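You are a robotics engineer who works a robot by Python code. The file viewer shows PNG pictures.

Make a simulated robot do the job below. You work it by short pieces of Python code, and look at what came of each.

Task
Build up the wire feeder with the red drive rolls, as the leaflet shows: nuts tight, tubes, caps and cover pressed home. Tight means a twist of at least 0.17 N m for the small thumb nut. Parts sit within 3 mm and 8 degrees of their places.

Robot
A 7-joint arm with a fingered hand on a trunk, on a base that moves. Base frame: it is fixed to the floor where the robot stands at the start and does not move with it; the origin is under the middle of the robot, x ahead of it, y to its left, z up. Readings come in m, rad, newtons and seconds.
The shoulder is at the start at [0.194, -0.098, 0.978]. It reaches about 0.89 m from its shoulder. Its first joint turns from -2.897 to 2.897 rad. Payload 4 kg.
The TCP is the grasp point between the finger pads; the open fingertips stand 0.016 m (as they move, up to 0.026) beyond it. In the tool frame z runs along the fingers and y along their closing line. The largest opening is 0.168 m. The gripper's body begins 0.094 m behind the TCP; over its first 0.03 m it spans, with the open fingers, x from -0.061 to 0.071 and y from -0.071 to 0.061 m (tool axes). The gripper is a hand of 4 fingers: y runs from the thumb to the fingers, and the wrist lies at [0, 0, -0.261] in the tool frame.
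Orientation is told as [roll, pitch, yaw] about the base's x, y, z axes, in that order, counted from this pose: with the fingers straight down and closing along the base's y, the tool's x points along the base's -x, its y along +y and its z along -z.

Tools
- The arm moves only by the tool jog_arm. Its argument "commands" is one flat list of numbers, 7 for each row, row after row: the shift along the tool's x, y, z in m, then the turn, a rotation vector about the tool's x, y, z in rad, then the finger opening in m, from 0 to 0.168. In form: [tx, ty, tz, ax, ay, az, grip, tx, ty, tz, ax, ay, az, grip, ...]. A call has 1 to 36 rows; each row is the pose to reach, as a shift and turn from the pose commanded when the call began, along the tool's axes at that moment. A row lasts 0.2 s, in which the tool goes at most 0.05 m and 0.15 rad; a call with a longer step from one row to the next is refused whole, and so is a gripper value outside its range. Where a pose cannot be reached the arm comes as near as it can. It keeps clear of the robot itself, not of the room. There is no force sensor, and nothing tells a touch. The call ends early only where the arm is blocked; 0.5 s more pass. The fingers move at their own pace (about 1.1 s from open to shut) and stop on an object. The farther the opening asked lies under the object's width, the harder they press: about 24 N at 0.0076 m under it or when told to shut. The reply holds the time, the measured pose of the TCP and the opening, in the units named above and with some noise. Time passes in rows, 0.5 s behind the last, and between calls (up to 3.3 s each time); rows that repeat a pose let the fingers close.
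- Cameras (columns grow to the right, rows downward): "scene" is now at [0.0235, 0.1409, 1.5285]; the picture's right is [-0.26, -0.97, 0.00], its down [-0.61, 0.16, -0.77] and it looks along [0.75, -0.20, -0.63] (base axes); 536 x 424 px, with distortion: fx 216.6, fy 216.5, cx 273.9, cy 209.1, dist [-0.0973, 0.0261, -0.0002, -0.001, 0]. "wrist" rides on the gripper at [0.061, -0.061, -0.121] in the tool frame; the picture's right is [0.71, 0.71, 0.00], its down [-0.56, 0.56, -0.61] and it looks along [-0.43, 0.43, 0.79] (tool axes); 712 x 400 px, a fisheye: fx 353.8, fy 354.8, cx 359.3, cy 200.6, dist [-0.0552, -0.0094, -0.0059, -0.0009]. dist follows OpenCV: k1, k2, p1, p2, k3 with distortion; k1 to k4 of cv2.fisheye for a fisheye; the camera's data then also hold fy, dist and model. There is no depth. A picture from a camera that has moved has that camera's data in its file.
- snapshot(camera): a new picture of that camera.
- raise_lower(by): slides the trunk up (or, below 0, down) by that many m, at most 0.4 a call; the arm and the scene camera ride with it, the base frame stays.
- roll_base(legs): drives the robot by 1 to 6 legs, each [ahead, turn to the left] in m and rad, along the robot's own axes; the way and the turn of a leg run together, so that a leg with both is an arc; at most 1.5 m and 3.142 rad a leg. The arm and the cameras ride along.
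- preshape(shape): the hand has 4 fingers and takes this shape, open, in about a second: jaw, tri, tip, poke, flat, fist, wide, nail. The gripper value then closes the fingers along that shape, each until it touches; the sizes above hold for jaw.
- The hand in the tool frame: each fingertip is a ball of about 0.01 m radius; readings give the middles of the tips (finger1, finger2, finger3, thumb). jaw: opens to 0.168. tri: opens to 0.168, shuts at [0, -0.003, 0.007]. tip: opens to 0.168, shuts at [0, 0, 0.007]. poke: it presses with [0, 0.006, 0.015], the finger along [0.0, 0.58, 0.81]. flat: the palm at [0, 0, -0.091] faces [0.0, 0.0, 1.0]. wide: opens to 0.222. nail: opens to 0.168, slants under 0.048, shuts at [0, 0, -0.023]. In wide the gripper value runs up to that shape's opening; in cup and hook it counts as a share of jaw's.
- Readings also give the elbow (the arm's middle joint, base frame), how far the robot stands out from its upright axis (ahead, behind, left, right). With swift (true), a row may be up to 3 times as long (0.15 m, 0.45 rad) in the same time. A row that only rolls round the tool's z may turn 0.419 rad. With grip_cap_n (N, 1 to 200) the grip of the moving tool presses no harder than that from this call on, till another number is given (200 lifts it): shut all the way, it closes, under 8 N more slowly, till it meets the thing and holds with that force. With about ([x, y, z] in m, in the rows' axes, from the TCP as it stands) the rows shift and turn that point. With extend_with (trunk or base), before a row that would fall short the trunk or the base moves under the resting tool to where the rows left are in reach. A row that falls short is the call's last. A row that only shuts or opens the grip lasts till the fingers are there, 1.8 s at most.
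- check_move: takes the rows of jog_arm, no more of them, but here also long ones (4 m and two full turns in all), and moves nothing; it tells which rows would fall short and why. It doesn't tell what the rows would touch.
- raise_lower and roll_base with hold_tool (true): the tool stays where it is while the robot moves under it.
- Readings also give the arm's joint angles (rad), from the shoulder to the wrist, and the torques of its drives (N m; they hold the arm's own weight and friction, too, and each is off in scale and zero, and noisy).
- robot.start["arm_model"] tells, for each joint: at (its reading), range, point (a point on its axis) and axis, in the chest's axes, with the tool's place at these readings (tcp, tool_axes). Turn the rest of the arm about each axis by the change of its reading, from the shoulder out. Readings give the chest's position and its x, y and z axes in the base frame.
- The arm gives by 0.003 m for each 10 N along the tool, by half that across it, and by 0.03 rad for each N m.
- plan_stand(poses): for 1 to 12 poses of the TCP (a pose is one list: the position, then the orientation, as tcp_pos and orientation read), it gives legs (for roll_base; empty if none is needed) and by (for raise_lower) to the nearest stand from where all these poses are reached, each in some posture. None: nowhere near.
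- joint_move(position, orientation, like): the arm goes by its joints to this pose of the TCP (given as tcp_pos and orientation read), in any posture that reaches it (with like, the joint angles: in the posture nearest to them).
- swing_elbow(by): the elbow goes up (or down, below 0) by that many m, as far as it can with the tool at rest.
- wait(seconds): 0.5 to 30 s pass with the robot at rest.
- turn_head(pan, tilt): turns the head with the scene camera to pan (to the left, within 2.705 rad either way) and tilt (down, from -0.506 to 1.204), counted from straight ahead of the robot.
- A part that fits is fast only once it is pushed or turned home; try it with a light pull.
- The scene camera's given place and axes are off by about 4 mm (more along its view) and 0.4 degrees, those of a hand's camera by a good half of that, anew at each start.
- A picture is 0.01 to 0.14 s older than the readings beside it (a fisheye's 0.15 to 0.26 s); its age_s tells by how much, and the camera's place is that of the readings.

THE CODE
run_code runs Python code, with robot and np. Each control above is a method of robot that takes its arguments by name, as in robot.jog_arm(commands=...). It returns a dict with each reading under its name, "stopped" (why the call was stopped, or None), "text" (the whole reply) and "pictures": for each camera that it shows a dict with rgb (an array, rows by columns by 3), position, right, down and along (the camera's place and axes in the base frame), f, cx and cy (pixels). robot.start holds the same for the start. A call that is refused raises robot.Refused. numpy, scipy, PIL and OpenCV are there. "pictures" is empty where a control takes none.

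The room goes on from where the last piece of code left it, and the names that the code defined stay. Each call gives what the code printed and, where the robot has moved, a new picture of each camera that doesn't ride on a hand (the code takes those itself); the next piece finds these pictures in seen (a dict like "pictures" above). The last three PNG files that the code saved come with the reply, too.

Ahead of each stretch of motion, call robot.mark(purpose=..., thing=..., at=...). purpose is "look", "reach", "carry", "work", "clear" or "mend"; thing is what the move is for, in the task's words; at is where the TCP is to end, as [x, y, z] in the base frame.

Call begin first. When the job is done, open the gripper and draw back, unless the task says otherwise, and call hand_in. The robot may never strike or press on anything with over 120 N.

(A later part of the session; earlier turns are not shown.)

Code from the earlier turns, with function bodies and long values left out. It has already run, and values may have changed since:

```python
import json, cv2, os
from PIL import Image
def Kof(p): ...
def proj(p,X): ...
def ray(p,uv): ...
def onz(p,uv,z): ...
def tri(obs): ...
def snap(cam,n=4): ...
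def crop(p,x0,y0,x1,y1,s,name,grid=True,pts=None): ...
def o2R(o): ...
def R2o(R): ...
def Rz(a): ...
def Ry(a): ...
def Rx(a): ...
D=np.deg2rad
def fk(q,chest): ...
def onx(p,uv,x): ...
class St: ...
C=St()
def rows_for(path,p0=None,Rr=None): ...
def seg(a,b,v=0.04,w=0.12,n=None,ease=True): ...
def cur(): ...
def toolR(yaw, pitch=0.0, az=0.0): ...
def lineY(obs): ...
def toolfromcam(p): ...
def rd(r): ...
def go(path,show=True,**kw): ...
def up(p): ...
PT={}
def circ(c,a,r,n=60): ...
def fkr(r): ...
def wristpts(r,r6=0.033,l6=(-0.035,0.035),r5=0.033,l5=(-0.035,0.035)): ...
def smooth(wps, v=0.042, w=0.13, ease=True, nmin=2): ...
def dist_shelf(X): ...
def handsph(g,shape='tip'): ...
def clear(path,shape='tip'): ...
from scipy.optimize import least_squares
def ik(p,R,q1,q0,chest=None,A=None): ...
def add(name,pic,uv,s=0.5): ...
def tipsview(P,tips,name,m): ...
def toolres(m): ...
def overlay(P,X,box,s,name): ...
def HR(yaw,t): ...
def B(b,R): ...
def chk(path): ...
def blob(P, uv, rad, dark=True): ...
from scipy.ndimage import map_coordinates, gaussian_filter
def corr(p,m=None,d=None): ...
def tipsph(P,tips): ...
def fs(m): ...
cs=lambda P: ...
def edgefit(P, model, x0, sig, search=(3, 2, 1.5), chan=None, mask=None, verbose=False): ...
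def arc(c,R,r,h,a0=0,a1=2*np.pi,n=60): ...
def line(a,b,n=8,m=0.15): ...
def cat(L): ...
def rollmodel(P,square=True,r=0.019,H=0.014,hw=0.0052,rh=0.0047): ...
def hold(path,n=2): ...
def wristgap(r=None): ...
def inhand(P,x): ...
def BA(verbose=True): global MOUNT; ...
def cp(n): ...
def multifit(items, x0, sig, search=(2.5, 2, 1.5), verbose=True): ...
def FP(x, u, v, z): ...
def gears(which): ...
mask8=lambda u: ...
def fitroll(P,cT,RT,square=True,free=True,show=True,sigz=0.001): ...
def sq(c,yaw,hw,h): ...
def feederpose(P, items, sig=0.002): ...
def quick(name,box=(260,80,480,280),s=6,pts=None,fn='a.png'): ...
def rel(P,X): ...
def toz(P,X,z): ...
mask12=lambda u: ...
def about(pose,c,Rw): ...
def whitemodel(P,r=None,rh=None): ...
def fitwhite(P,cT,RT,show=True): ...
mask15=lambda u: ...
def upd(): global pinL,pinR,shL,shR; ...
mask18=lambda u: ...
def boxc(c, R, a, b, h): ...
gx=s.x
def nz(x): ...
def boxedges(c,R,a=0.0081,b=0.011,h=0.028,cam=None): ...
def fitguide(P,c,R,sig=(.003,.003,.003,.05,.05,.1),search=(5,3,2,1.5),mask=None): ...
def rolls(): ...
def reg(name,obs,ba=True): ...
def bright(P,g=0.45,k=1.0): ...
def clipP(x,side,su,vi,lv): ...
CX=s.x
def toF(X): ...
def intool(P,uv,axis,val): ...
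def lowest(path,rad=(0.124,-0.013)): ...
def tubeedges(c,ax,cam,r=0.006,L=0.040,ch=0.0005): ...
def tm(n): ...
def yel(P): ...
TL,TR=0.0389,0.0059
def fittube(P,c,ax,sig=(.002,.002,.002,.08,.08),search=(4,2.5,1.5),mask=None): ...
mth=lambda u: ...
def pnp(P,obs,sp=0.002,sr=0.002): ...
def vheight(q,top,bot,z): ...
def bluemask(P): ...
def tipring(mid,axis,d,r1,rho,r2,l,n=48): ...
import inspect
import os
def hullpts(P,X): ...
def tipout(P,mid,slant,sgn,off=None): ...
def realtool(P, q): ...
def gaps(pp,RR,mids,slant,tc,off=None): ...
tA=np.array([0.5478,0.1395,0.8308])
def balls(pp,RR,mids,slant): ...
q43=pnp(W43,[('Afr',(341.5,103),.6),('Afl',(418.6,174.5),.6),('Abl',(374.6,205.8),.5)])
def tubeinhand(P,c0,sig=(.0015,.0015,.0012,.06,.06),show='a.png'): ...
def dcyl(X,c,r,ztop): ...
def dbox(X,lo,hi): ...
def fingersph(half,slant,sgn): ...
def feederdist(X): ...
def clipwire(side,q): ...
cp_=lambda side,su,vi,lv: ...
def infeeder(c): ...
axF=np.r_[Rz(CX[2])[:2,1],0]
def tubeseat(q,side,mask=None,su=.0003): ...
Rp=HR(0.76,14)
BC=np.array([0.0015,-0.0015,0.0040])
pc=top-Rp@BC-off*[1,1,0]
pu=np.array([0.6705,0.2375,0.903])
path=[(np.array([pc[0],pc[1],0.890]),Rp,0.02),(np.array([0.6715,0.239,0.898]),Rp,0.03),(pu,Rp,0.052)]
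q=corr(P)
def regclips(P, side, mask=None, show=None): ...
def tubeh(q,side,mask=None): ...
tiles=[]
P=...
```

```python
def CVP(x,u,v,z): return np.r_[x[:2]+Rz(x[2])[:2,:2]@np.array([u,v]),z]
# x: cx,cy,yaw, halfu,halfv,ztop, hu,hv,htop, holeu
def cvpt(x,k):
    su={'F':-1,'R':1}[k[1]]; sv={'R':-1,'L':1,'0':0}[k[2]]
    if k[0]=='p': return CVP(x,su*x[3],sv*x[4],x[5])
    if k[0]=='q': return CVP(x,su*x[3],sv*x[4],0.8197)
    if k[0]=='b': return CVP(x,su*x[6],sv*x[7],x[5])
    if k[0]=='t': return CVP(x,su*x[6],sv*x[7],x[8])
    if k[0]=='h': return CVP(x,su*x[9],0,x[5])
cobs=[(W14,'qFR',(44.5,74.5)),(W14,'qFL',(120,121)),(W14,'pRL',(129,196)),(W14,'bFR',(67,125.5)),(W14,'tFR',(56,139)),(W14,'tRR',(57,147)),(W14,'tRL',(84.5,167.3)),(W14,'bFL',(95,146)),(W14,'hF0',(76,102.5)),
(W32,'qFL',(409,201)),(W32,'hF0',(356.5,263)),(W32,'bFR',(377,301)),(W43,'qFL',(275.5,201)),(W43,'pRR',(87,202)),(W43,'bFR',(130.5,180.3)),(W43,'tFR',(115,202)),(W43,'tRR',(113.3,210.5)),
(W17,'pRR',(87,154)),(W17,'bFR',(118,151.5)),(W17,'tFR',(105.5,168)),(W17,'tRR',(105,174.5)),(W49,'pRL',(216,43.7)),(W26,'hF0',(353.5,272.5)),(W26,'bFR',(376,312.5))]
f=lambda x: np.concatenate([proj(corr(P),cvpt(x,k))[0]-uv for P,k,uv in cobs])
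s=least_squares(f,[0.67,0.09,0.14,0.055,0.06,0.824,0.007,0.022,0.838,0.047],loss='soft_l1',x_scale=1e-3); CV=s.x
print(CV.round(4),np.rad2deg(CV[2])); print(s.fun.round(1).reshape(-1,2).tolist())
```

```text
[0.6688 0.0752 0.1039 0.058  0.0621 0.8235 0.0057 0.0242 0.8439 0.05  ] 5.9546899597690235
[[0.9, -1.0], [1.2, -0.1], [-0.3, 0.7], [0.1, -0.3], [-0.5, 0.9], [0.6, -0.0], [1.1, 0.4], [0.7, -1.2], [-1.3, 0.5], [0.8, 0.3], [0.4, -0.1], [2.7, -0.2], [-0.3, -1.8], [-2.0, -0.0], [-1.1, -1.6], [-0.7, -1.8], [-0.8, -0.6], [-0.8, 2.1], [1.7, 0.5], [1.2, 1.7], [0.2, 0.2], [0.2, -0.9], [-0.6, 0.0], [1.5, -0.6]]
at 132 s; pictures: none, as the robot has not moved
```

```python
Rb=HR(0.0,5)
pb=np.array([0.5497,0.0656,0.8440])
robot.mark(purpose='reach',thing='brass tube',at=list(pb))
path=smooth([cur(),(np.array([0.635,0.195,0.905]),HR(0.5,12),0.052),(np.array([0.560,0.085,0.878]),Rb,0.052),(pb+[0,0,0.010],Rb,0.052),(pb,Rb,0.052)],v=0.036,w=0.1)
print(len(path),clear(path)); chk(path); r=go(hold(path,2)); print(r['fingertips'])
P=quick('W50',fn=None)
tB=np.array([0.5486,0.0648,0.8308])
pts=[proj(corr(P),tubeedges(tB,np.array([0,1.,0]),corr(P)['position'],TR,TL)[0]),proj(corr(P),np.array([PT[k] for k in('Bfl','Bbl','Bbr')]))]
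crop(bright(P,0.8),280,85,440,235,7,'a.png',pts=np.vstack(pts));
print(toolfromcam(P)[0].round(4))
```

```text
8 [0.023 0.039 0.052 0.064 0.075 0.084 0.099 0.104]
t 133.8 tcp [0.5483 0.0672 0.8457] err mm [-1.4  1.6  1.7] rot err deg [-0.06  0.07 -0.  ] w 0.0511 
 q [1.655, -1.792, 0.429, 1.953, 0.023, 0.677, -1.403] tau [0.13, -0.07, -12.6, -5.0, 0.22, -0.02, 0.08] trunk [-0.551, 0.039]
[[0.124, -0.0003, -0.0116], [0.0004, 0.034, 0.0069], [-0.1235, -0.0001, -0.0128], [-0.0006, -0.0355, 0.0068]]
[0.5487 0.0681 0.8451]
at 134 s; pictures: scene, a.png
```

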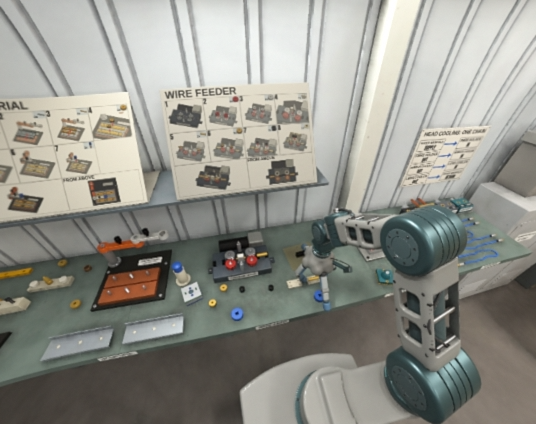

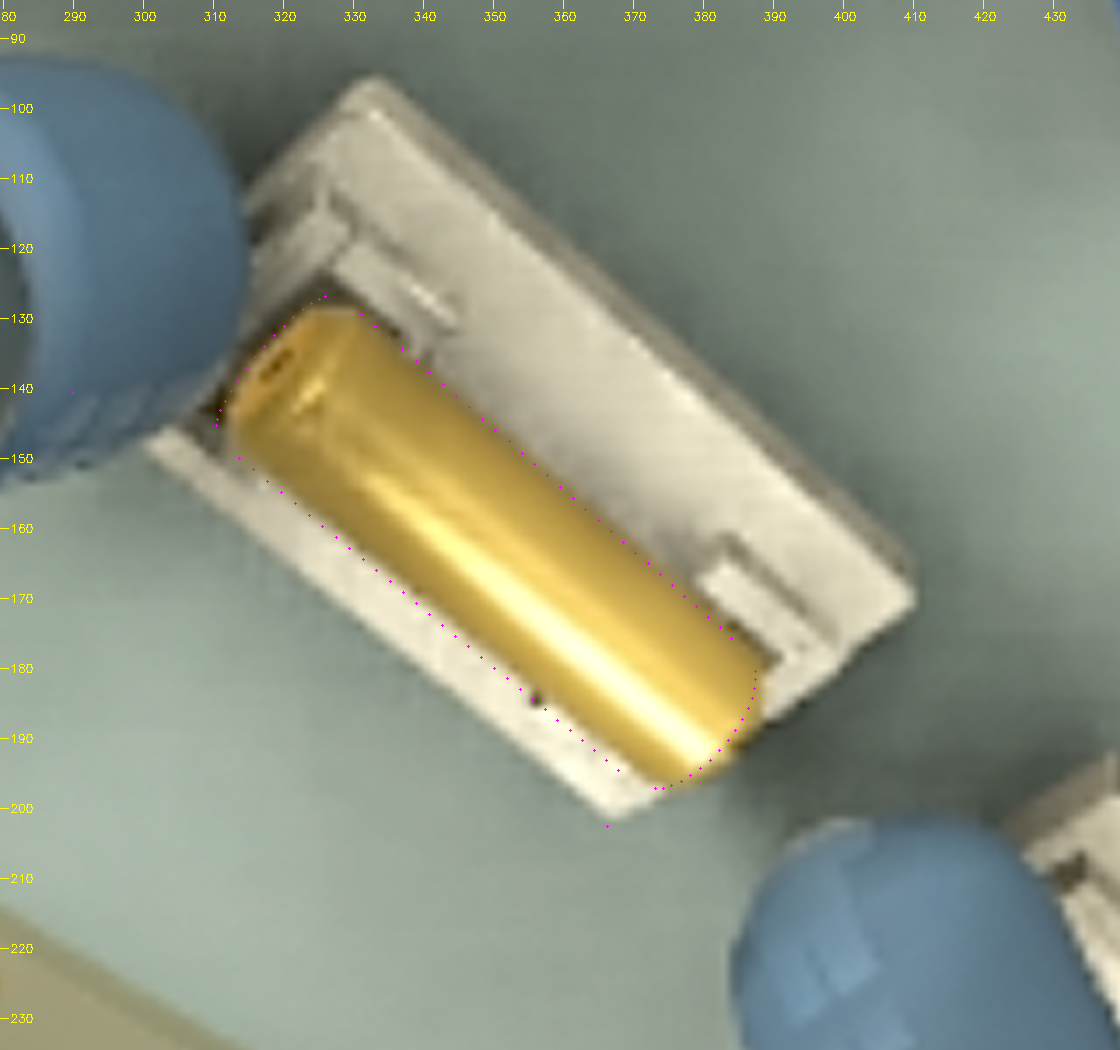

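```python
q50=pnp(W50,[(np.array([0.5335,0.0391,0.8248]),(333,99.6),.7),('Bfl',(410.6,170.3),.6),('Bbl',(367,202),.5)])
pp,RR=realtool(W50,q50); print(pp.round(4),(pp-C.p).round(4))
bl=balls(pp,RR,[(0,.0348,.0067),(0,-.0348,.0067)],27); print(bl.round(4),bl.mean(0).round(4))
x,sd=multifit([(q50,lambda x:tubeedges(x[:3],np.array([x[3],1.,0]),q50['position'],TR,TL),None)],np.r_[tB,0],np.array([.002,.002,.0001,.03]),search=(3,2,1.5)); print(x.round(4),sd.round(4))
tB=x[:3]
x2,sd=multifit([(q43,lambda x:tubeedges(x[:3],np.array([x[3],1.,0]),q43['position'],TR,TL),None)],np.r_[tA,0],np.array([.002,.002,.0001,.03]),search=(3,2,1.5)); print('A was',x2.round(4))
```

```text
pose fix mm/mrad [-0.18 -0.22  0.85  0.16  0.07 -0.87] sd [0.44 0.42 0.81] max res 1.1
[0.5485 0.0679 0.846 ] [-0.0012  0.0023  0.002 ]
[[0.5473 0.1027 0.8419]
 [0.5472 0.0303 0.8422]] [0.5472 0.0665 0.842 ]
n [84] med 0.252
[ 0.5479  0.0648  0.8317 -0.0158] [0.0003 0.0002 0.0005 0.0066]
n [81] med 0.217
A was [ 0.5493  0.1392  0.8308 -0.0132]
at 134 s; pictures: none, as the robot has not moved
```

```python
pe=np.array([0.5504,0.0639,0.8402])
robot.mark(purpose='reach',thing='brass tube',at=list(pe))
path=[(pe,Rb,0.049),(pe,Rb,0.049),(pe,Rb,0.0)]
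path+=[(pe+[dx,0,dz],Rb,0.0) for dx,dz in((0,0.0008),(0,0.0016),(0,0.0026),(-0.0003,0.0055),(-0.004,0.011),(-0.007,0.019),(-0.006,0.028))]
chk(path); r=go(hold(path,1),grip_cap_n=8); print(r['fingertips'])
P=quick('W51',fn=None)
pred=np.array([0.0016,-0.0015,0.0104])
tT,aT=tubeinhand(P,pred)
```

```text
t 136.7 tcp [0.5442 0.0641 0.8681] err mm [-0.2  0.2 -0.1] rot err deg [-0.17 -0.04 -0.02] w 0.0379 
 q [1.655, -1.789, 0.36, 1.962, 0.024, 0.735, -1.408] tau [-0.21, 0.57, -11.57, -5.82, 0.22, 0.02, 0.09] trunk [-0.551, 0.039]
[[0.0979, 0.0004, 0.0035], [-0.0008, 0.0261, 0.0065], [-0.0976, -0.0004, 0.0043], [0.0007, -0.0273, 0.006]]
n [59] med 0.098
in hand [ 0.0025 -0.0007  0.0102] dir [ 1.9 -1.4] sd [0.37 0.57 0.79] [1.5 3.1]
at 137 s; pictures: scene, a.png
```

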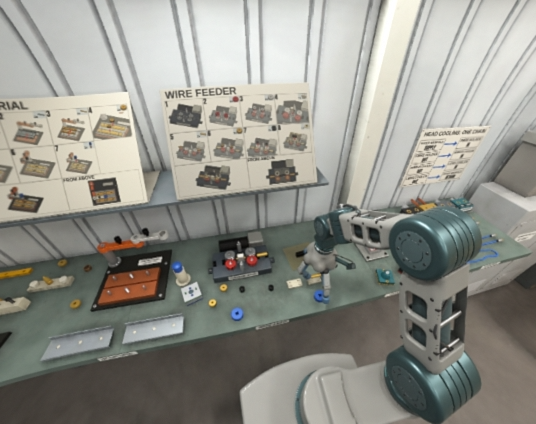

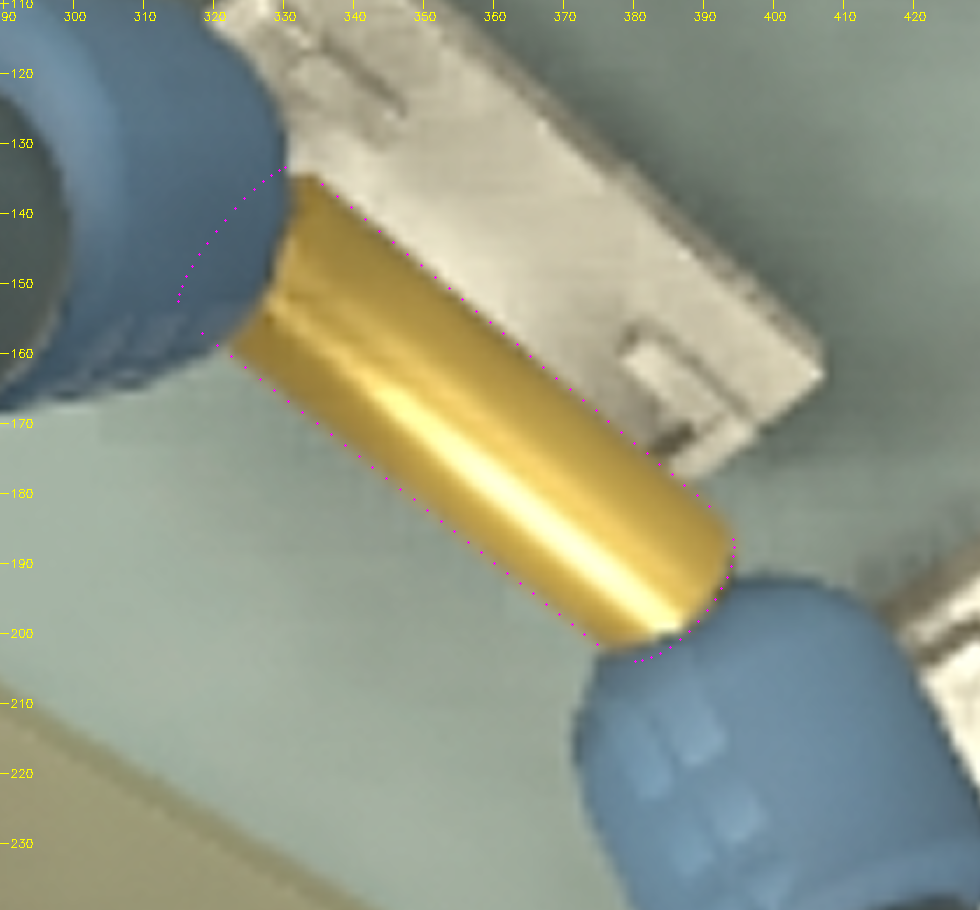

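```python
tT=np.array([0.0024,-0.001,0.0104]); aT=np.array([0.022,1,0]); aT/=np.linalg.norm(aT)
RpL=Rx(D(-10))@HR(-0.5,14)
cL=FP(CX[:3],0,0.0832,0.8685+0.0075)
pL=cL-RpL@tT; hov=pL+[0,0,0.012]
print(infeeder(cL+RpL@aT*0.0195).round(4),infeeder(cL-RpL@aT*0.0195).round(4))
robot.mark(purpose='carry',thing='brass tube',at=list(pL))
path=smooth([cur(),(np.array([0.555,0.14,0.905]),HR(0,7),0.0),(np.array([0.578,0.32,0.920]),Rx(D(-5))@HR(-0.3,11),0.0),(np.array([0.635,0.398,0.915]),RpL,0.0),(hov,RpL,0.0)],v=0.036,w=0.1)
print(len(path),clear([(p,R,0.039) for p,R,g in path])); chk(path)
for p,R,g in path: print(p.round(3),(p+R@[-0.098,0,0.004]).round(3),(p+R@[0.098,0,0.004]).round(3))
r=go(hold(path,2)); print(r['fingertips'],wristgap())
P=quick('W52',fn=None); q=corr(P); pp,RR=toolfromcam(P)
crop(bright(P,0.55,1.5),300,75,440,215,8,'a.png',pts=np.vstack([proj(q,clipwire(1,q)),proj(q,tubeedges(pp+RR@tT,RR@aT,q['position'],TR,TL)[0])]));
```

```text
[0.     0.1024 0.004 ] [-0.     0.064  0.011]
13 [0.1   0.098 0.098 0.097 0.098 0.098 0.097 0.094 0.088 0.075 0.056 0.028
 0.015]
[0.547 0.08  0.878] [0.645 0.08  0.883] [0.449 0.08  0.865]
[0.551 0.109 0.895] [0.649 0.109 0.901] [0.454 0.109 0.88 ]
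[0.555 0.141 0.905] [0.653 0.141 0.913] [0.458 0.141 0.889]
[0.559 0.174 0.91 ] [0.657 0.174 0.919] [0.462 0.174 0.893]
[0.562 0.208 0.914] [0.66  0.208 0.924] [0.466 0.207 0.895]
[0.565 0.241 0.917] [0.663 0.242 0.928] [0.469 0.241 0.897]
[0.569 0.275 0.919] [0.667 0.275 0.932] [0.474 0.274 0.898]
[0.575 0.308 0.92 ] [0.672 0.309 0.934] [0.48  0.307 0.898]
[0.586 0.341 0.92 ] [0.682 0.342 0.936] [0.491 0.339 0.896]
[0.603 0.369 0.919] [0.7   0.371 0.936] [0.509 0.367 0.893]
[0.627 0.393 0.916] [0.723 0.396 0.935] [0.533 0.39  0.889]
[0.657 0.405 0.906] [0.753 0.408 0.925] [0.562 0.401 0.879]
[0.67  0.407 0.898] [0.766 0.41  0.918] [0.576 0.403 0.871]
t 139.8 tcp [0.6696 0.4069 0.8983] err mm [-0.1 -0.5 -0. ] rot err deg [0.04 0.12 0.14] w 0.0378 
 q [0.646, -1.604, 0.81, 1.175, 0.67, 1.079, -1.19] tau [0.53, -0.12, -16.45, -6.0, 0.48, -0.22, 0.08] trunk [-0.551, 0.039]
[[0.0979, 0.0004, 0.0035], [-0.0008, 0.0261, 0.0065], [-0.0976, -0.0004, 0.0043], [0.0007, -0.0273, 0.006]] 0.0151
at 140 s; pictures: scene, a.png
```

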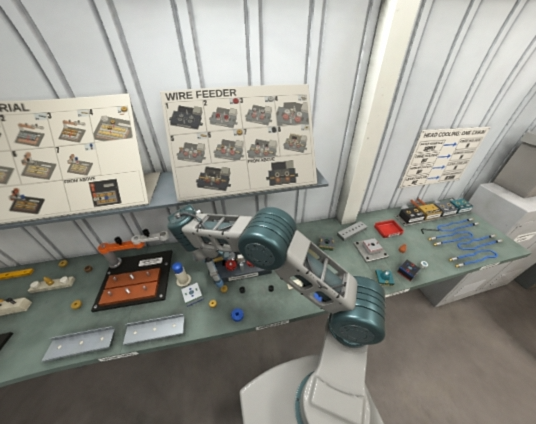

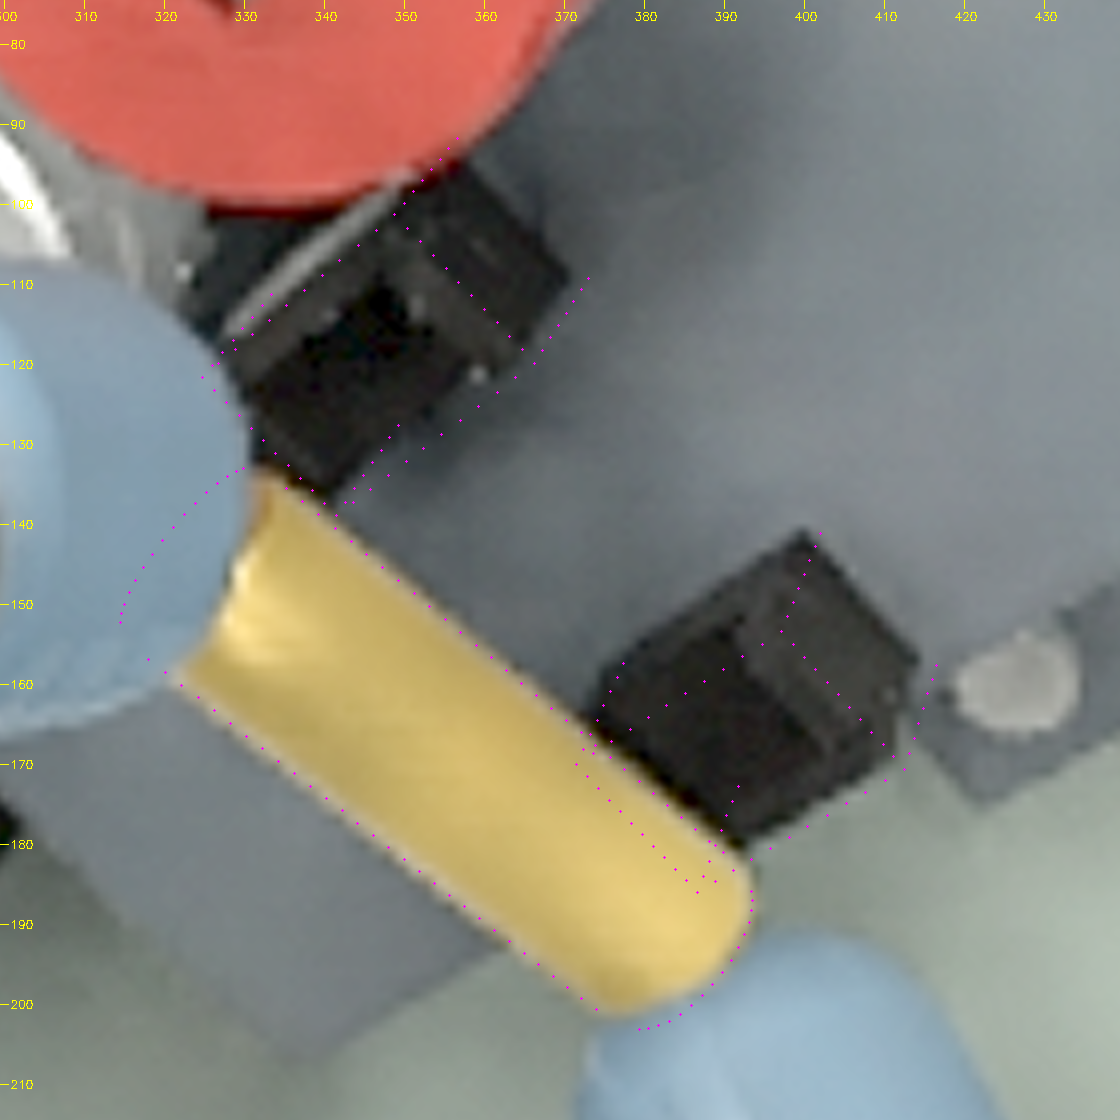

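```python
q52=regclips(W52,1,mask=lambda u:u[:,1]>98)
obs=[(cp_(1,-1,1,0),(370.6,109.2),.5),(cp_(1,-1,2,0),(400,140.5),.5),(cp_(1,-1,3,0),(414.5,156.8),.5),(cp_(1,1,2,0),(375,157.3),.6),(cp_(1,-1,3,1),(410.6,170.2),.6),(cp_(1,-1,1,1),(364.3,119),.8)]
q52b=pnp(W52,obs)
def inhand2(P,c0,sig=(.001,.0005,.0008,.015,.03),mask=None):
    pp,RR=toolfromcam(P); q=dict(corr(P),done=True)
    m=lambda x: tubeedges(pp+RR@x[:3],RR@np.array([x[3],1,x[4]]),q['position'],TR,TL)
    mask=mask or (lambda u:((u[:,0]+0.75*u[:,1])>450)&(u[:,1]<199.5))
    x,sd=multifit([(q,m,mask)],np.r_[c0,0.015,0],np.array(sig),search=(2.5,1.5,1.2))
    print('in hand',x[:3].round(4),'dir',np.rad2deg(x[3:]).round(1),'sd',(sd[:3]*1000).round(2),np.rad2deg(sd[3:]).round(1))
    a=np.array([x[3],1,x[4]]); return x[:3],a/np.linalg.norm(a)
for P in (W44,W45,W46): inhand2(P,np.array([0.0016,-0.0015,0.0104]))
for P in (W51,W52): t2,a2=inhand2(P,np.array([0.002,-0.0015,0.0104]))
for q in(q52,q52b):
    pp,RR=realtool(W52,q); c=pp+RR@t2; a=RR@a2
    print('tube centre (u,v,h)',infeeder(c).round(4),'ends',infeeder(c+a*0.0195).round(4),infeeder(c-a*0.0195).round(4),'real-cmd',(pp-C.p).round(4))
```

```text
clips fix [-1.22  0.53  1.19  0.28  0.06 -0.03] n 50 res 0.11
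pose fix mm/mrad [-0.67  0.9  -0.15  0.22  0.22 -0.21] sd [0.56 0.33 0.98] max res 0.8
n [54] med 0.119
in hand [ 0.0014 -0.0017  0.0108] dir [1.2 1.2] sd [0.3  0.41 0.64] [0.8 1.8]
n [54] med 0.21
in hand [ 0.0018 -0.0021  0.0102] dir [1.2 2. ] sd [0.33 0.53 0.7 ] [1.1 2.3]
n [58] med 0.21
in hand [ 0.002  -0.0026  0.0095] dir [2.1 0.1] sd [0.48 0.68 1.05] [0.9 1.7]
n [59] med 0.08399999999999999
in hand [ 0.0027 -0.0011  0.0101] dir [ 1.2 -0.2] sd [0.32 0.46 0.68] [0.7 1.4]
n [58] med 0.189
in hand [ 0.0037 -0.0031  0.0075] dir [1.2 0.7] sd [0.49 0.69 1.07] [0.8 1.6]
tube centre (u,v,h) [-0.0022  0.0812  0.0229] ends [-0.0022  0.1004  0.0191] [-0.0022  0.0621  0.0266] real-cmd [-0.0002 -0.0003  0.0005]
tube centre (u,v,h) [-0.0017  0.0816  0.0215] ends [-0.0016  0.1008  0.0178] [-0.0017  0.0625  0.0252] real-cmd [ 0.0004  0.     -0.0008]
at 140 s; pictures: none, as the robot has not moved
```

```python
tT=np.array([0.0023,-0.0014,0.0104]); aT=np.array([0.021,1,0]); aT/=np.linalg.norm(aT)
cL=FP(CX[:3],0,0.0829,0.8685+0.0075)
pL2=cL-RpL@tT-[0.0001,-0.00015,-0.0003]; print(pL2-pL)
path=[(pL2+[0,0,0.005],RpL,0.0),(pL2+[0,0,0.0015],RpL,0.0),(pL2,RpL,0.0)]
r=go(hold(path,2)); print(r['fingertips'])
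P=quick('W53',fn=None)
q=regclips(P,1,mask=lambda u:(u[:,1]>116)&((u[:,1]-0.8*u[:,0])<-137)); pp,RR=realtool(P,q)
crop(bright(P,0.55,1.5),300,85,440,215,8,'a.png',pts=np.vstack([proj(q,clipwire(1,q)),proj(q,tubeedges(pp+RR@tT,RR@aT,q['position'],TR,TL)[0])]));
c=pp+RR@tT; a=RR@aT
print('tube centre (u,v,h)',infeeder(c).round(4),'ends',infeeder(c+a*0.0195).round(4),infeeder(c-a*0.0195).round(4),'real-cmd',(pp-C.p).round(4))
```

```text
[-0.00018955  0.00024057  0.00020657]
t 140.9 tcp [0.6692 0.408  0.887 ] err mm [-0.3  0.3  0.5] rot err deg [-0.01  0.06  0.02] w 0.0378 
 q [0.661, -1.614, 0.833, 1.178, 0.641, 1.054, -1.159] tau [0.52, 0.11, -17.18, -6.09, 0.51, -0.11, 0.01] trunk [-0.551, 0.039]
[[0.0979, 0.0004, 0.0035], [-0.0008, 0.0261, 0.0065], [-0.0976, -0.0004, 0.0043], [0.0007, -0.0273, 0.006]]
clips fix [ 1.73 -1.   -0.42  0.1  -0.06 -0.19] n 43 res 0.15
tube centre (u,v,h) [0.0014 0.0827 0.0065] ends [0.0014 0.1019 0.003 ] [0.0014 0.0635 0.01  ] real-cmd [ 0.0015 -0.0003 -0.0013]
at 141 s; pictures: scene, a.png
```

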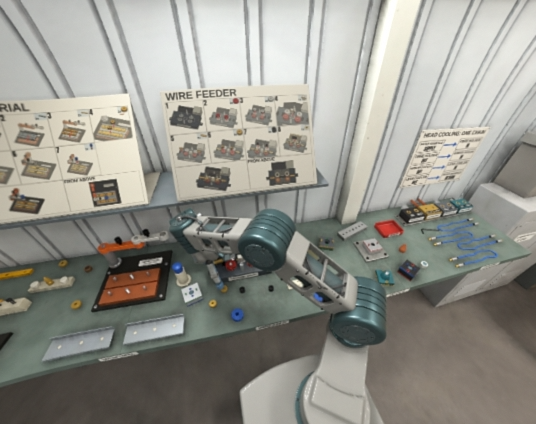

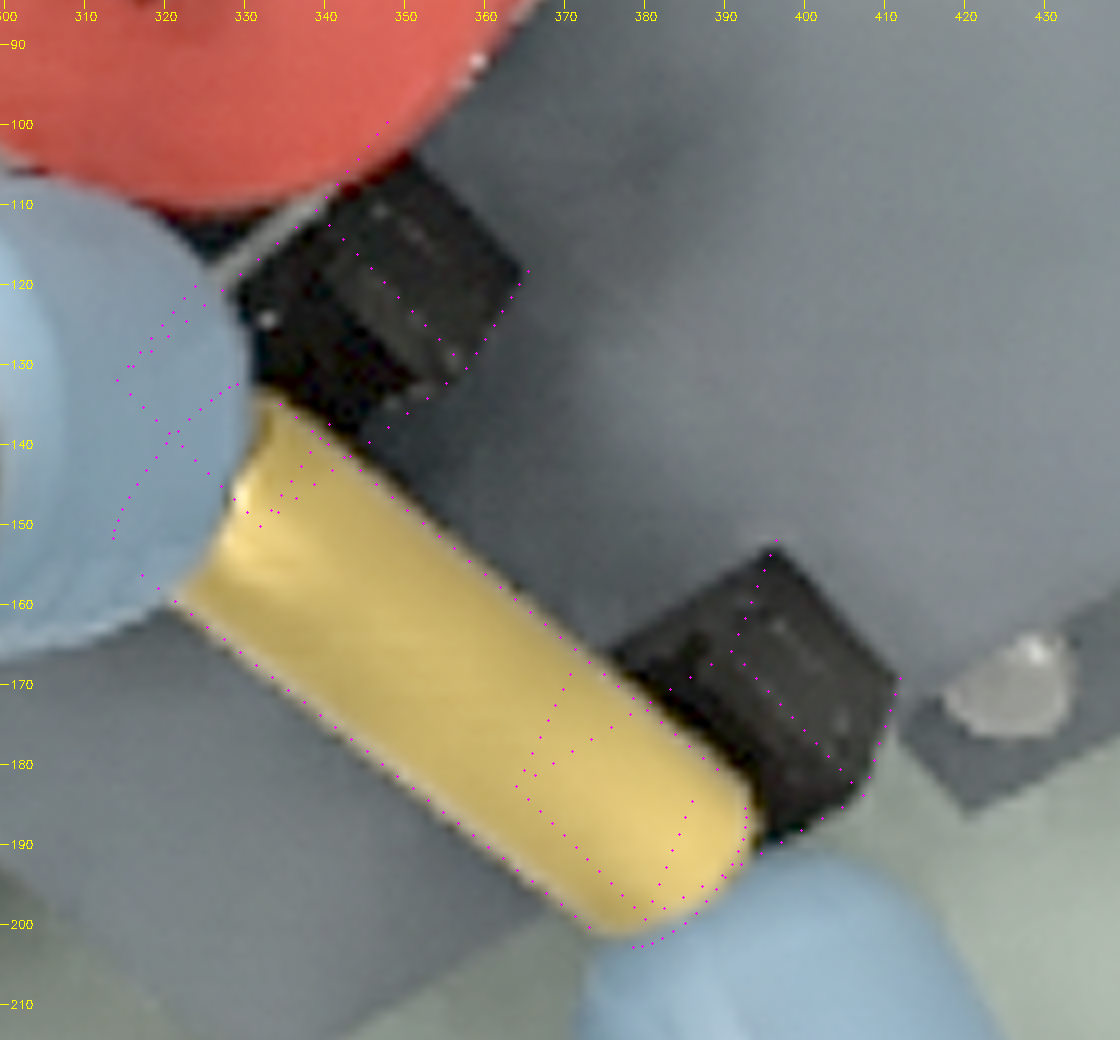

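```python
p1=C.p+[-0.0008,0,0.0001]
robot.mark(purpose='carry',thing='brass tube',at=list(p1))
go([(p1,RpL,0.0)],show=False)
pu=np.array([0.6700,0.4055,0.8975]); Rp=HR(0.76,14)
robot.mark(purpose='clear',thing='brass tube',at=list(pu))
Rh=Rx(D(-5))@HR(0,14)
r=go([(p1,RpL,0.0445),(p1,RpL,0.0445),(p1+[0,0,0.003],RpL,0.046),((p1+pu)/2+[0,0,0.002],Rh,0.046),(pu,Rp,0.046),(pu,Rp,0.046),(pu,Rp,0.046)])
P=quick('W54',fn=None)
q=regclips(P,1,mask=lambda u:(u[:,1]>100)&((u[:,1]-0.8*u[:,0])<-160)); pp,RR=realtool(P,q); print((pp-C.p).round(4))
x54=tubeh(q,1,lambda u:u[:,0]>325)
seatL=FP(CX[:3],0,0.0825,0.8685)
crop(bright(P,0.55,1.4),300,75,440,205,8,'a.png',pts=np.vstack([proj(q,clipwire(1,q)),proj(q,tubeedges(seatL,axF,q['position'],TR,TL)[0])]));
```

```text
t 143.5 tcp [0.6697 0.4074 0.8976] err mm [-0.3  1.9  0.1] rot err deg [-0.17  0.08 -0.11] w 0.0454 
 q [0.887, -1.737, 0.782, 1.201, 0.344, 0.977, -0.991] tau [0.99, 0.69, -16.83, -6.71, 0.27, -0.14, 0.09] trunk [-0.551, 0.039]
clips fix [ 0.43  0.01  0.24  0.02 -0.02 -0.04] n 10 res 0.05
[ 0.0008  0.0019 -0.0009]
n [69] med 0.13999999999999999
v,h,r mm [82.36 -0.14  5.91] tilt 0.1 sd [0.13 0.09]
at 143 s; pictures: scene, a.png
```

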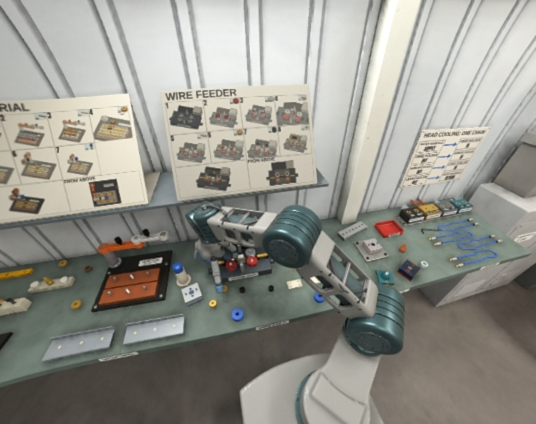

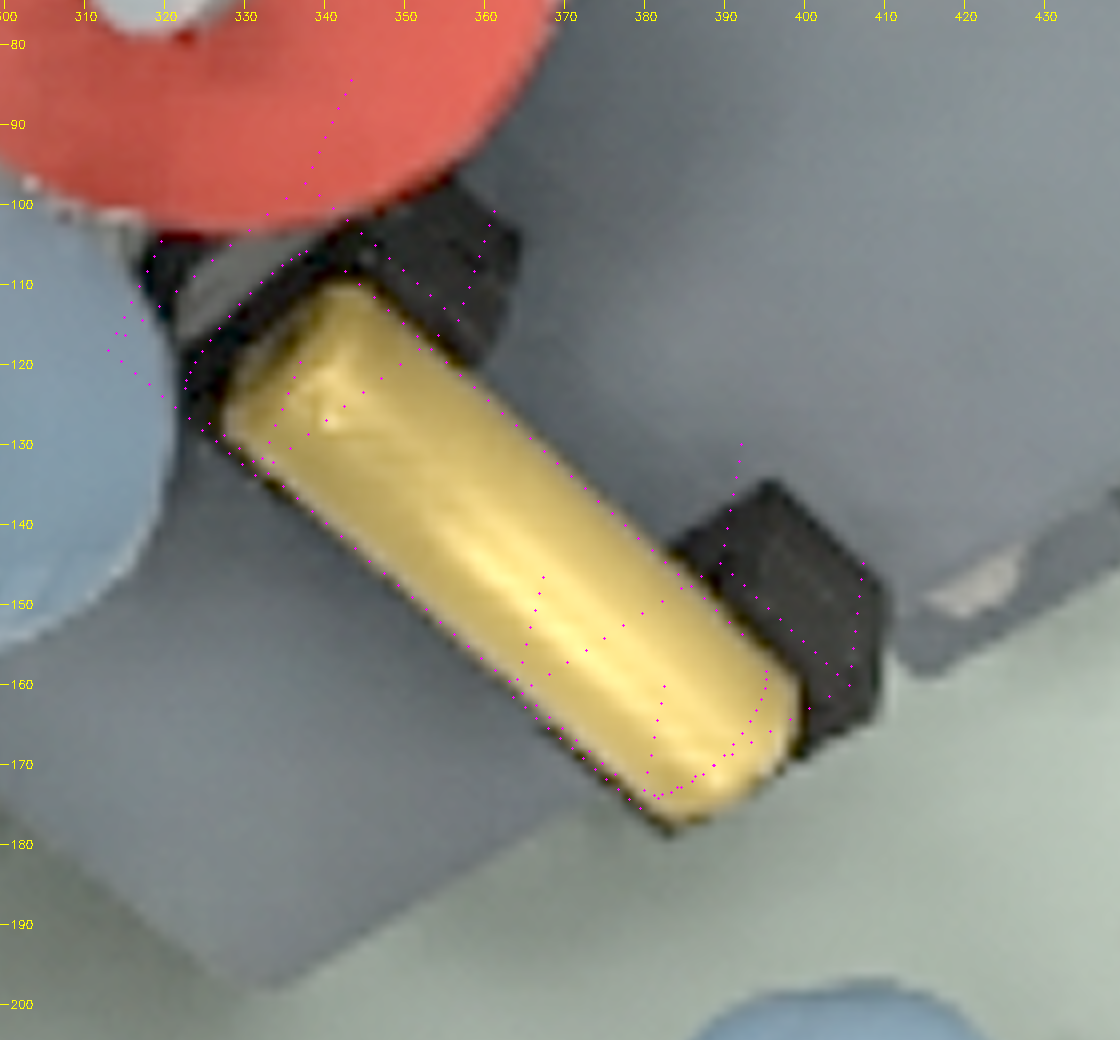

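```python
obs=[(cp_(1,-1,1,0),(364.8,104),.5),(cp_(1,-1,2,0),(395.8,134.3),.5),(cp_(1,-1,3,0),(410.3,149.5),.5),(cp_(1,-1,3,1),(408.6,163.7),.6),(cp_(1,1,3,1),(383.2,179.3),.6)]
q54=pnp(W54,obs); pp,RR=realtool(W54,q54); off=pp-C.p; print(off.round(4))
x54=tubeh(q54,1,lambda u:u[:,0]>325)
pc=FP(CX[:3],0,0.0825,0.8685+0.0173)-Rp@BC-[0.0012,0,0]; print(pc)
robot.mark(purpose='work',thing='brass tube',at=list(pc))
path=[(np.array([pc[0],pc[1],0.896]),Rp,0.012)]
path+=[(pc+[0,0,dz],Rp,0.012) for dz in(0.003,0.000,-0.004,-0.007,-0.010)]
print(clear(path)); r=go(hold(path,1)); print(r['fingertips'],wristgap())
P=quick('W55',fn=None); q=corr(P)
crop(bright(P,0.6,1.2),295,85,435,215,7,'a.png');
```

```text
pose fix mm/mrad [ 0.91 -2.16 -1.02 -0.53 -0.04  0.38] sd [0.54 0.48 0.89] max res 1.6
[ 0.0013 -0.0003 -0.0022]
n [89] med 0.196
v,h,r mm [82.85 -0.75  5.87] tilt -0.1 sd [0.11 0.08]
[0.66911698 0.40540653 0.89004407]
[0.016 0.016 0.017 0.018 0.019 0.02 ]
t 145.3 tcp [0.6674 0.4093 0.8893] err mm [-1.7  3.9  9.3] rot err deg [ 0.56 -0.32 -0.1 ] w 0.0168 
 q [0.897, -1.745, 0.792, 1.211, 0.321, 0.946, -0.967] tau [2.09, 1.48, -7.7, -0.5, 0.37, 1.22, 0.0] trunk [-0.551, 0.039]
[[0.1124, 0.0002, -0.003], [0.0006, 0.0137, 0.0053], [-0.1104, -0.0001, -0.0016], [-0.0003, -0.0127, 0.0043]] 0.0189
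at 145 s; pictures: scene, a.png
```

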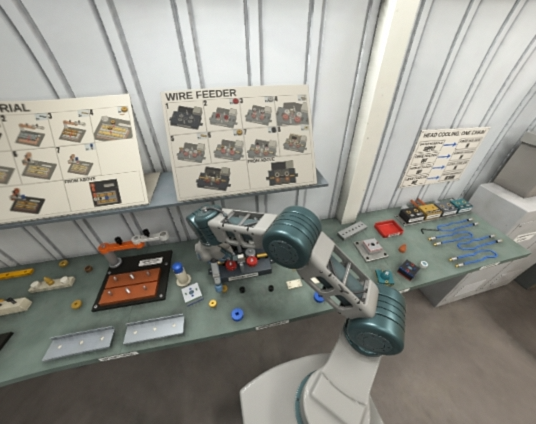

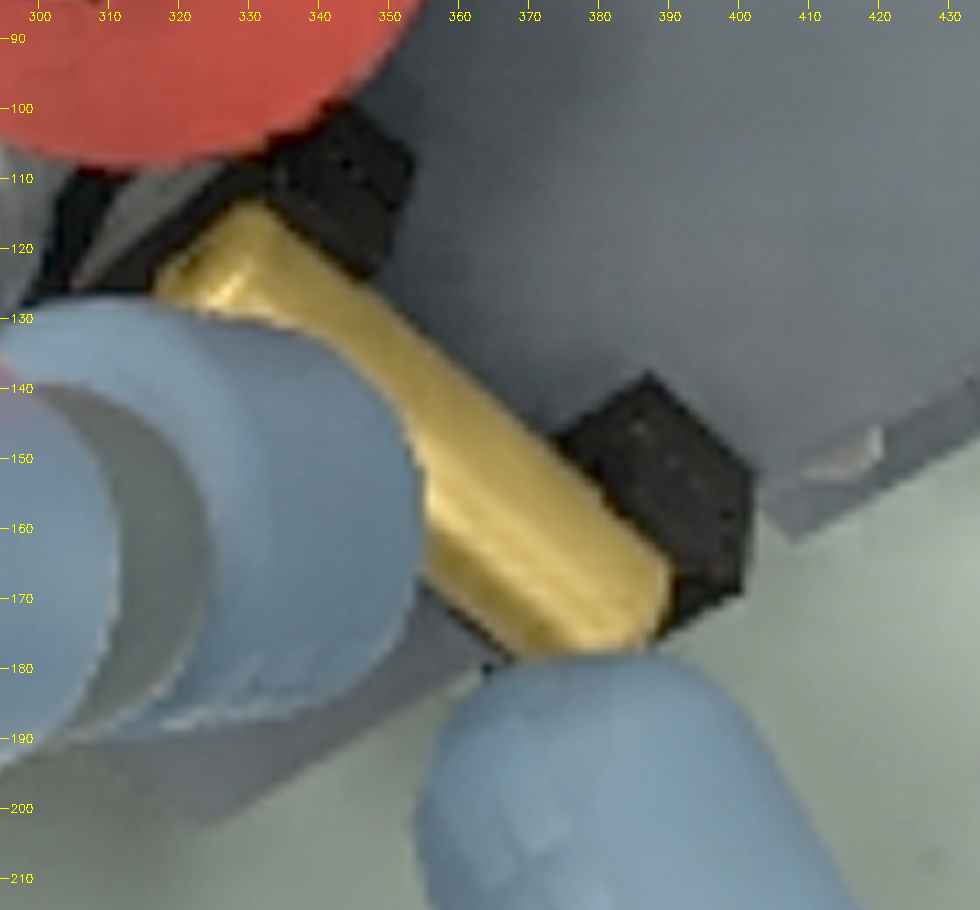

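```python
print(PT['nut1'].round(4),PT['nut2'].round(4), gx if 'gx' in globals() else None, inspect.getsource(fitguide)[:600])
Rn=HR(0,14)
n2=np.array([PT['nut2'][0],PT['nut2'][1],0.8325])
pn=n2-Rn@BC+[0,0,0.004]
robot.mark(purpose='clear',thing='brass tube',at=[pc[0],pc[1],0.90])
path=[(np.array([pc[0],pc[1],0.891]),Rp,0.016),(np.array([0.667,0.406,0.902]),Rp,0.03)]
go(path,show=False)
robot.mark(purpose='reach',thing='thumb nut',at=list(pn))
path=smooth([cur(),(np.array([0.62,0.418,0.905]),Rn,0.038),(np.array([0.540,0.434,0.875]),Rn,0.038),(pn+[0,0,0.012],Rn,0.038),(pn,Rn,0.038)],v=0.034)
path=[(p,R,0.038) for p,R,g in path]
lowest(path); chk(path); r=go(hold(path,2)); print(r['fingertips'])
P=quick('W56',fn=None)
crop(bright(P,0.8),290,100,430,230,8,'a.png');
Image.fromarray(bright(P,0.7)['rgb']).resize((1424,800),Image.BICUBIC).save('b.png')
```

```text
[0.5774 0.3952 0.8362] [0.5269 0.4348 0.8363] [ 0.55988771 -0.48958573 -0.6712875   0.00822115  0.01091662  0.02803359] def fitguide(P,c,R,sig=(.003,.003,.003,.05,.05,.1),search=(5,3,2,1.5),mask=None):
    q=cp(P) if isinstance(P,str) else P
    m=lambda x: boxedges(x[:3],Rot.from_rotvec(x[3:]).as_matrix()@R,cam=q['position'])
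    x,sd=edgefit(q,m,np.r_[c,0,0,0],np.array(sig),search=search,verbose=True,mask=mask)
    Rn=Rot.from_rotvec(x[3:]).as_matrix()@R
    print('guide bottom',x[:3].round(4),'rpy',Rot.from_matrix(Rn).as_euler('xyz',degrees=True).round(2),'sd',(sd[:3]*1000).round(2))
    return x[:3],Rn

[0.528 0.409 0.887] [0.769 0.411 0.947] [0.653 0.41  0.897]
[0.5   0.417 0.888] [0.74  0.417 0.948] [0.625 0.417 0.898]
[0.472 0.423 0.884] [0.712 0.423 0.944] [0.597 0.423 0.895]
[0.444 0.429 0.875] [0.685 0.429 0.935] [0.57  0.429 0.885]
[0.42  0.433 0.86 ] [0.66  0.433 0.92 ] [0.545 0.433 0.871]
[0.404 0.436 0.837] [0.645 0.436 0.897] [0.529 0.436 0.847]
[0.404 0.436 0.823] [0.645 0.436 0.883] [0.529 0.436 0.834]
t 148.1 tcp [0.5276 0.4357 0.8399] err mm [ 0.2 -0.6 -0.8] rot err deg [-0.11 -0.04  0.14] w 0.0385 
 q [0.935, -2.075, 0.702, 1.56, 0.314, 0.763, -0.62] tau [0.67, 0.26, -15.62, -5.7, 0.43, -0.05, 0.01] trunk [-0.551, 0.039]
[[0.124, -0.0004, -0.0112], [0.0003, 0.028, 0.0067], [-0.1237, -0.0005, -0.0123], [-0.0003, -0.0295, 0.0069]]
at 148 s; pictures: scene, a.png, b.png
```

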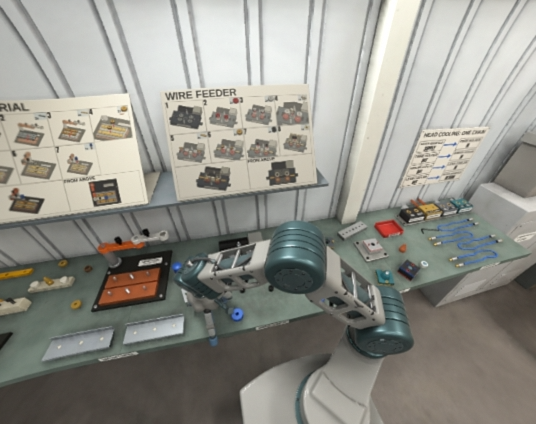

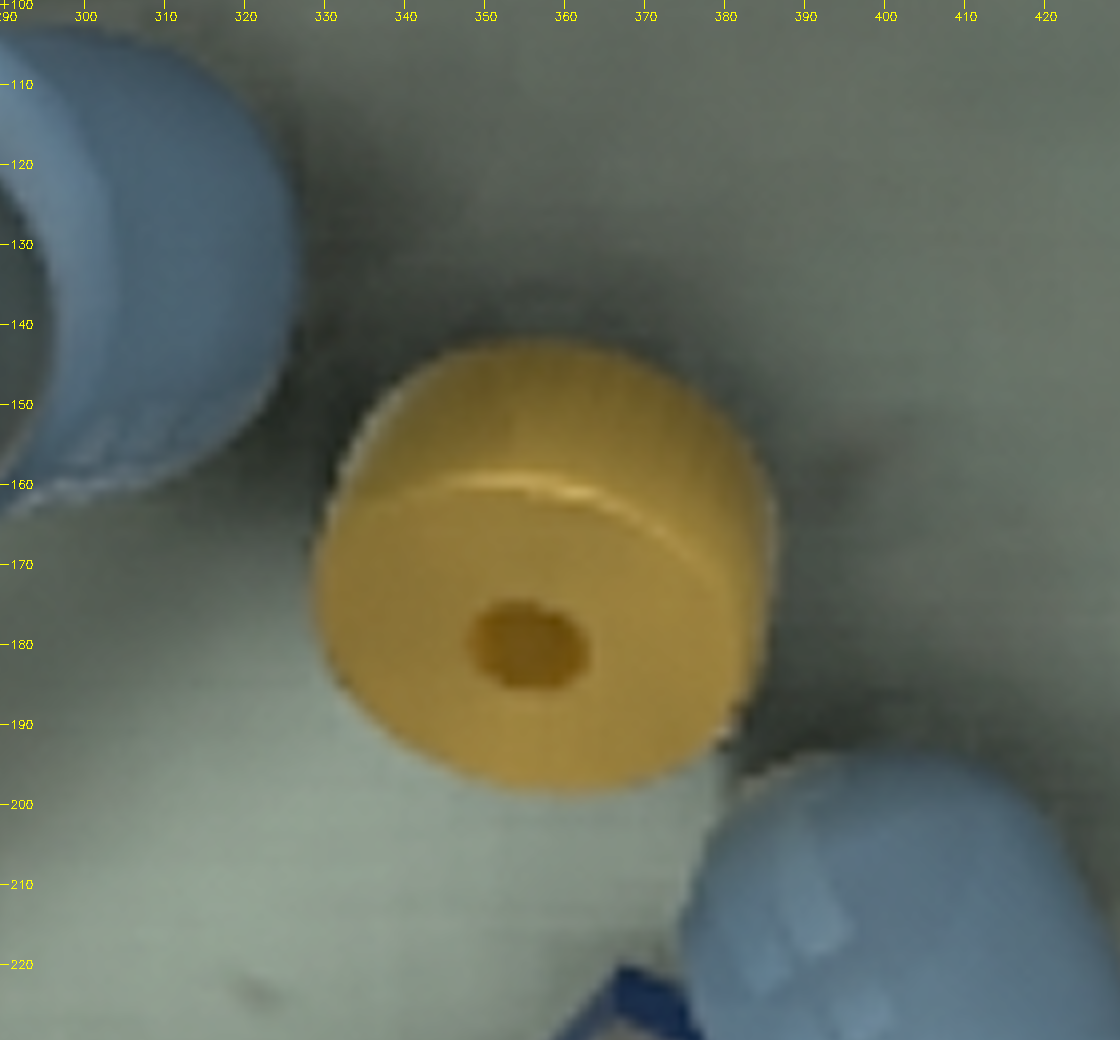

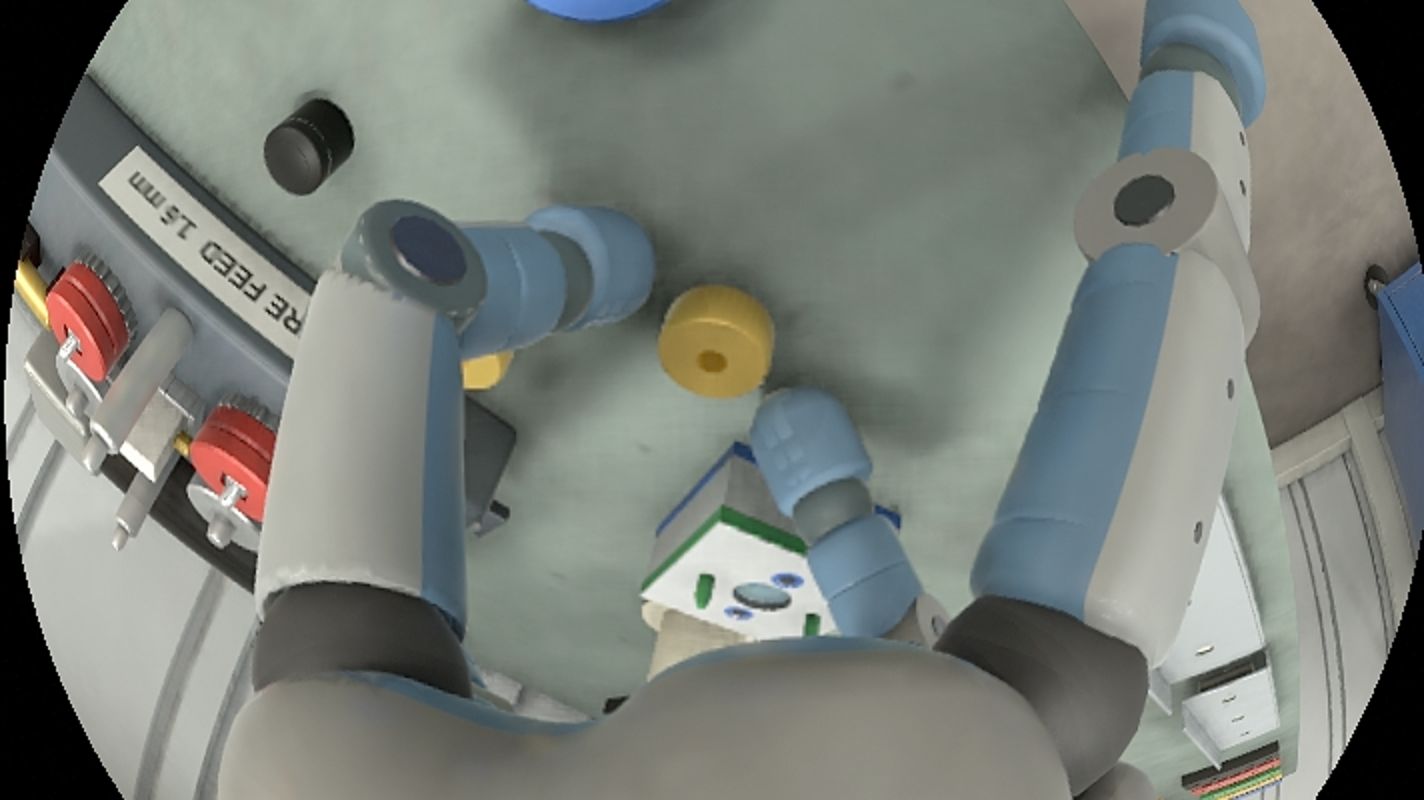

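```python
def cyledges(c,ax,cam,r,h,rh=None,n=28,near=True):
    # c: middle of the top face; ax: up axis
    ax=ax/np.linalg.norm(ax); v=cam-c; vp=v-ax*(v@ax); dist=np.linalg.norm(vp); e1=vp/dist; e2=np.cross(ax,e1); th=np.arccos(r/dist); out=[]
    A=lambda cc,rr,t:(cc+rr*(np.outer(np.cos(t),e1)+np.outer(np.sin(t),e2)),np.outer(-np.sin(t),e1)+np.outer(np.cos(t),e2))
    out.append(A(c-ax*0.0002,r-0.0002,np.linspace(th+0.15,2*np.pi-th-0.15,n)))
    out.append(A(c-ax*(h-0.0002),r-0.0002,np.linspace(-th+0.15,th-0.15,n)))
    for s in(1,-1):
        o=c+r*(np.cos(th)*e1+s*np.sin(th)*e2); out.append(line(o,o-ax*h,8,0.15))
    if rh: out.append(A(c,rh,np.linspace(0,2*np.pi,20,endpoint=False)))
    return cat(out)
q=dict(corr(W56),done=True); Z=np.array([0,0,1.])
m=lambda x: cyledges(np.r_[x[:2],0.8363],Z,q['position'],x[2],x[3],x[4])
x,sd=multifit([(q,m,None)],np.array([0.5269,0.4348,0.012,0.011,0.003]),np.array([.003,.003,.002,.003,.001]),search=(5,3,1.5,1.2)); print(x.round(4),sd.round(4))
crop(bright(W56,0.8),315,130,400,210,12,'a.png',pts=proj(q,m(x)[0]));
NR,NH,NHOLE=x[2:5]; nut2=np.r_[x[:2],0.8363]
pp,RR=toolfromcam(W56); print('balls',(pp+RR@BC).round(4),'real-cmd',(pp-C.p).round(4))
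```

```text
n [92] med 0.301
[0.5254 0.4351 0.0123 0.0108 0.0032] [0.0001 0.0001 0.0001 0.0003 0.0001]
balls [0.5267 0.4343 0.8349] real-cmd [-0.0002 -0.0005 -0.0016]
at 148 s; pictures: a.png
```

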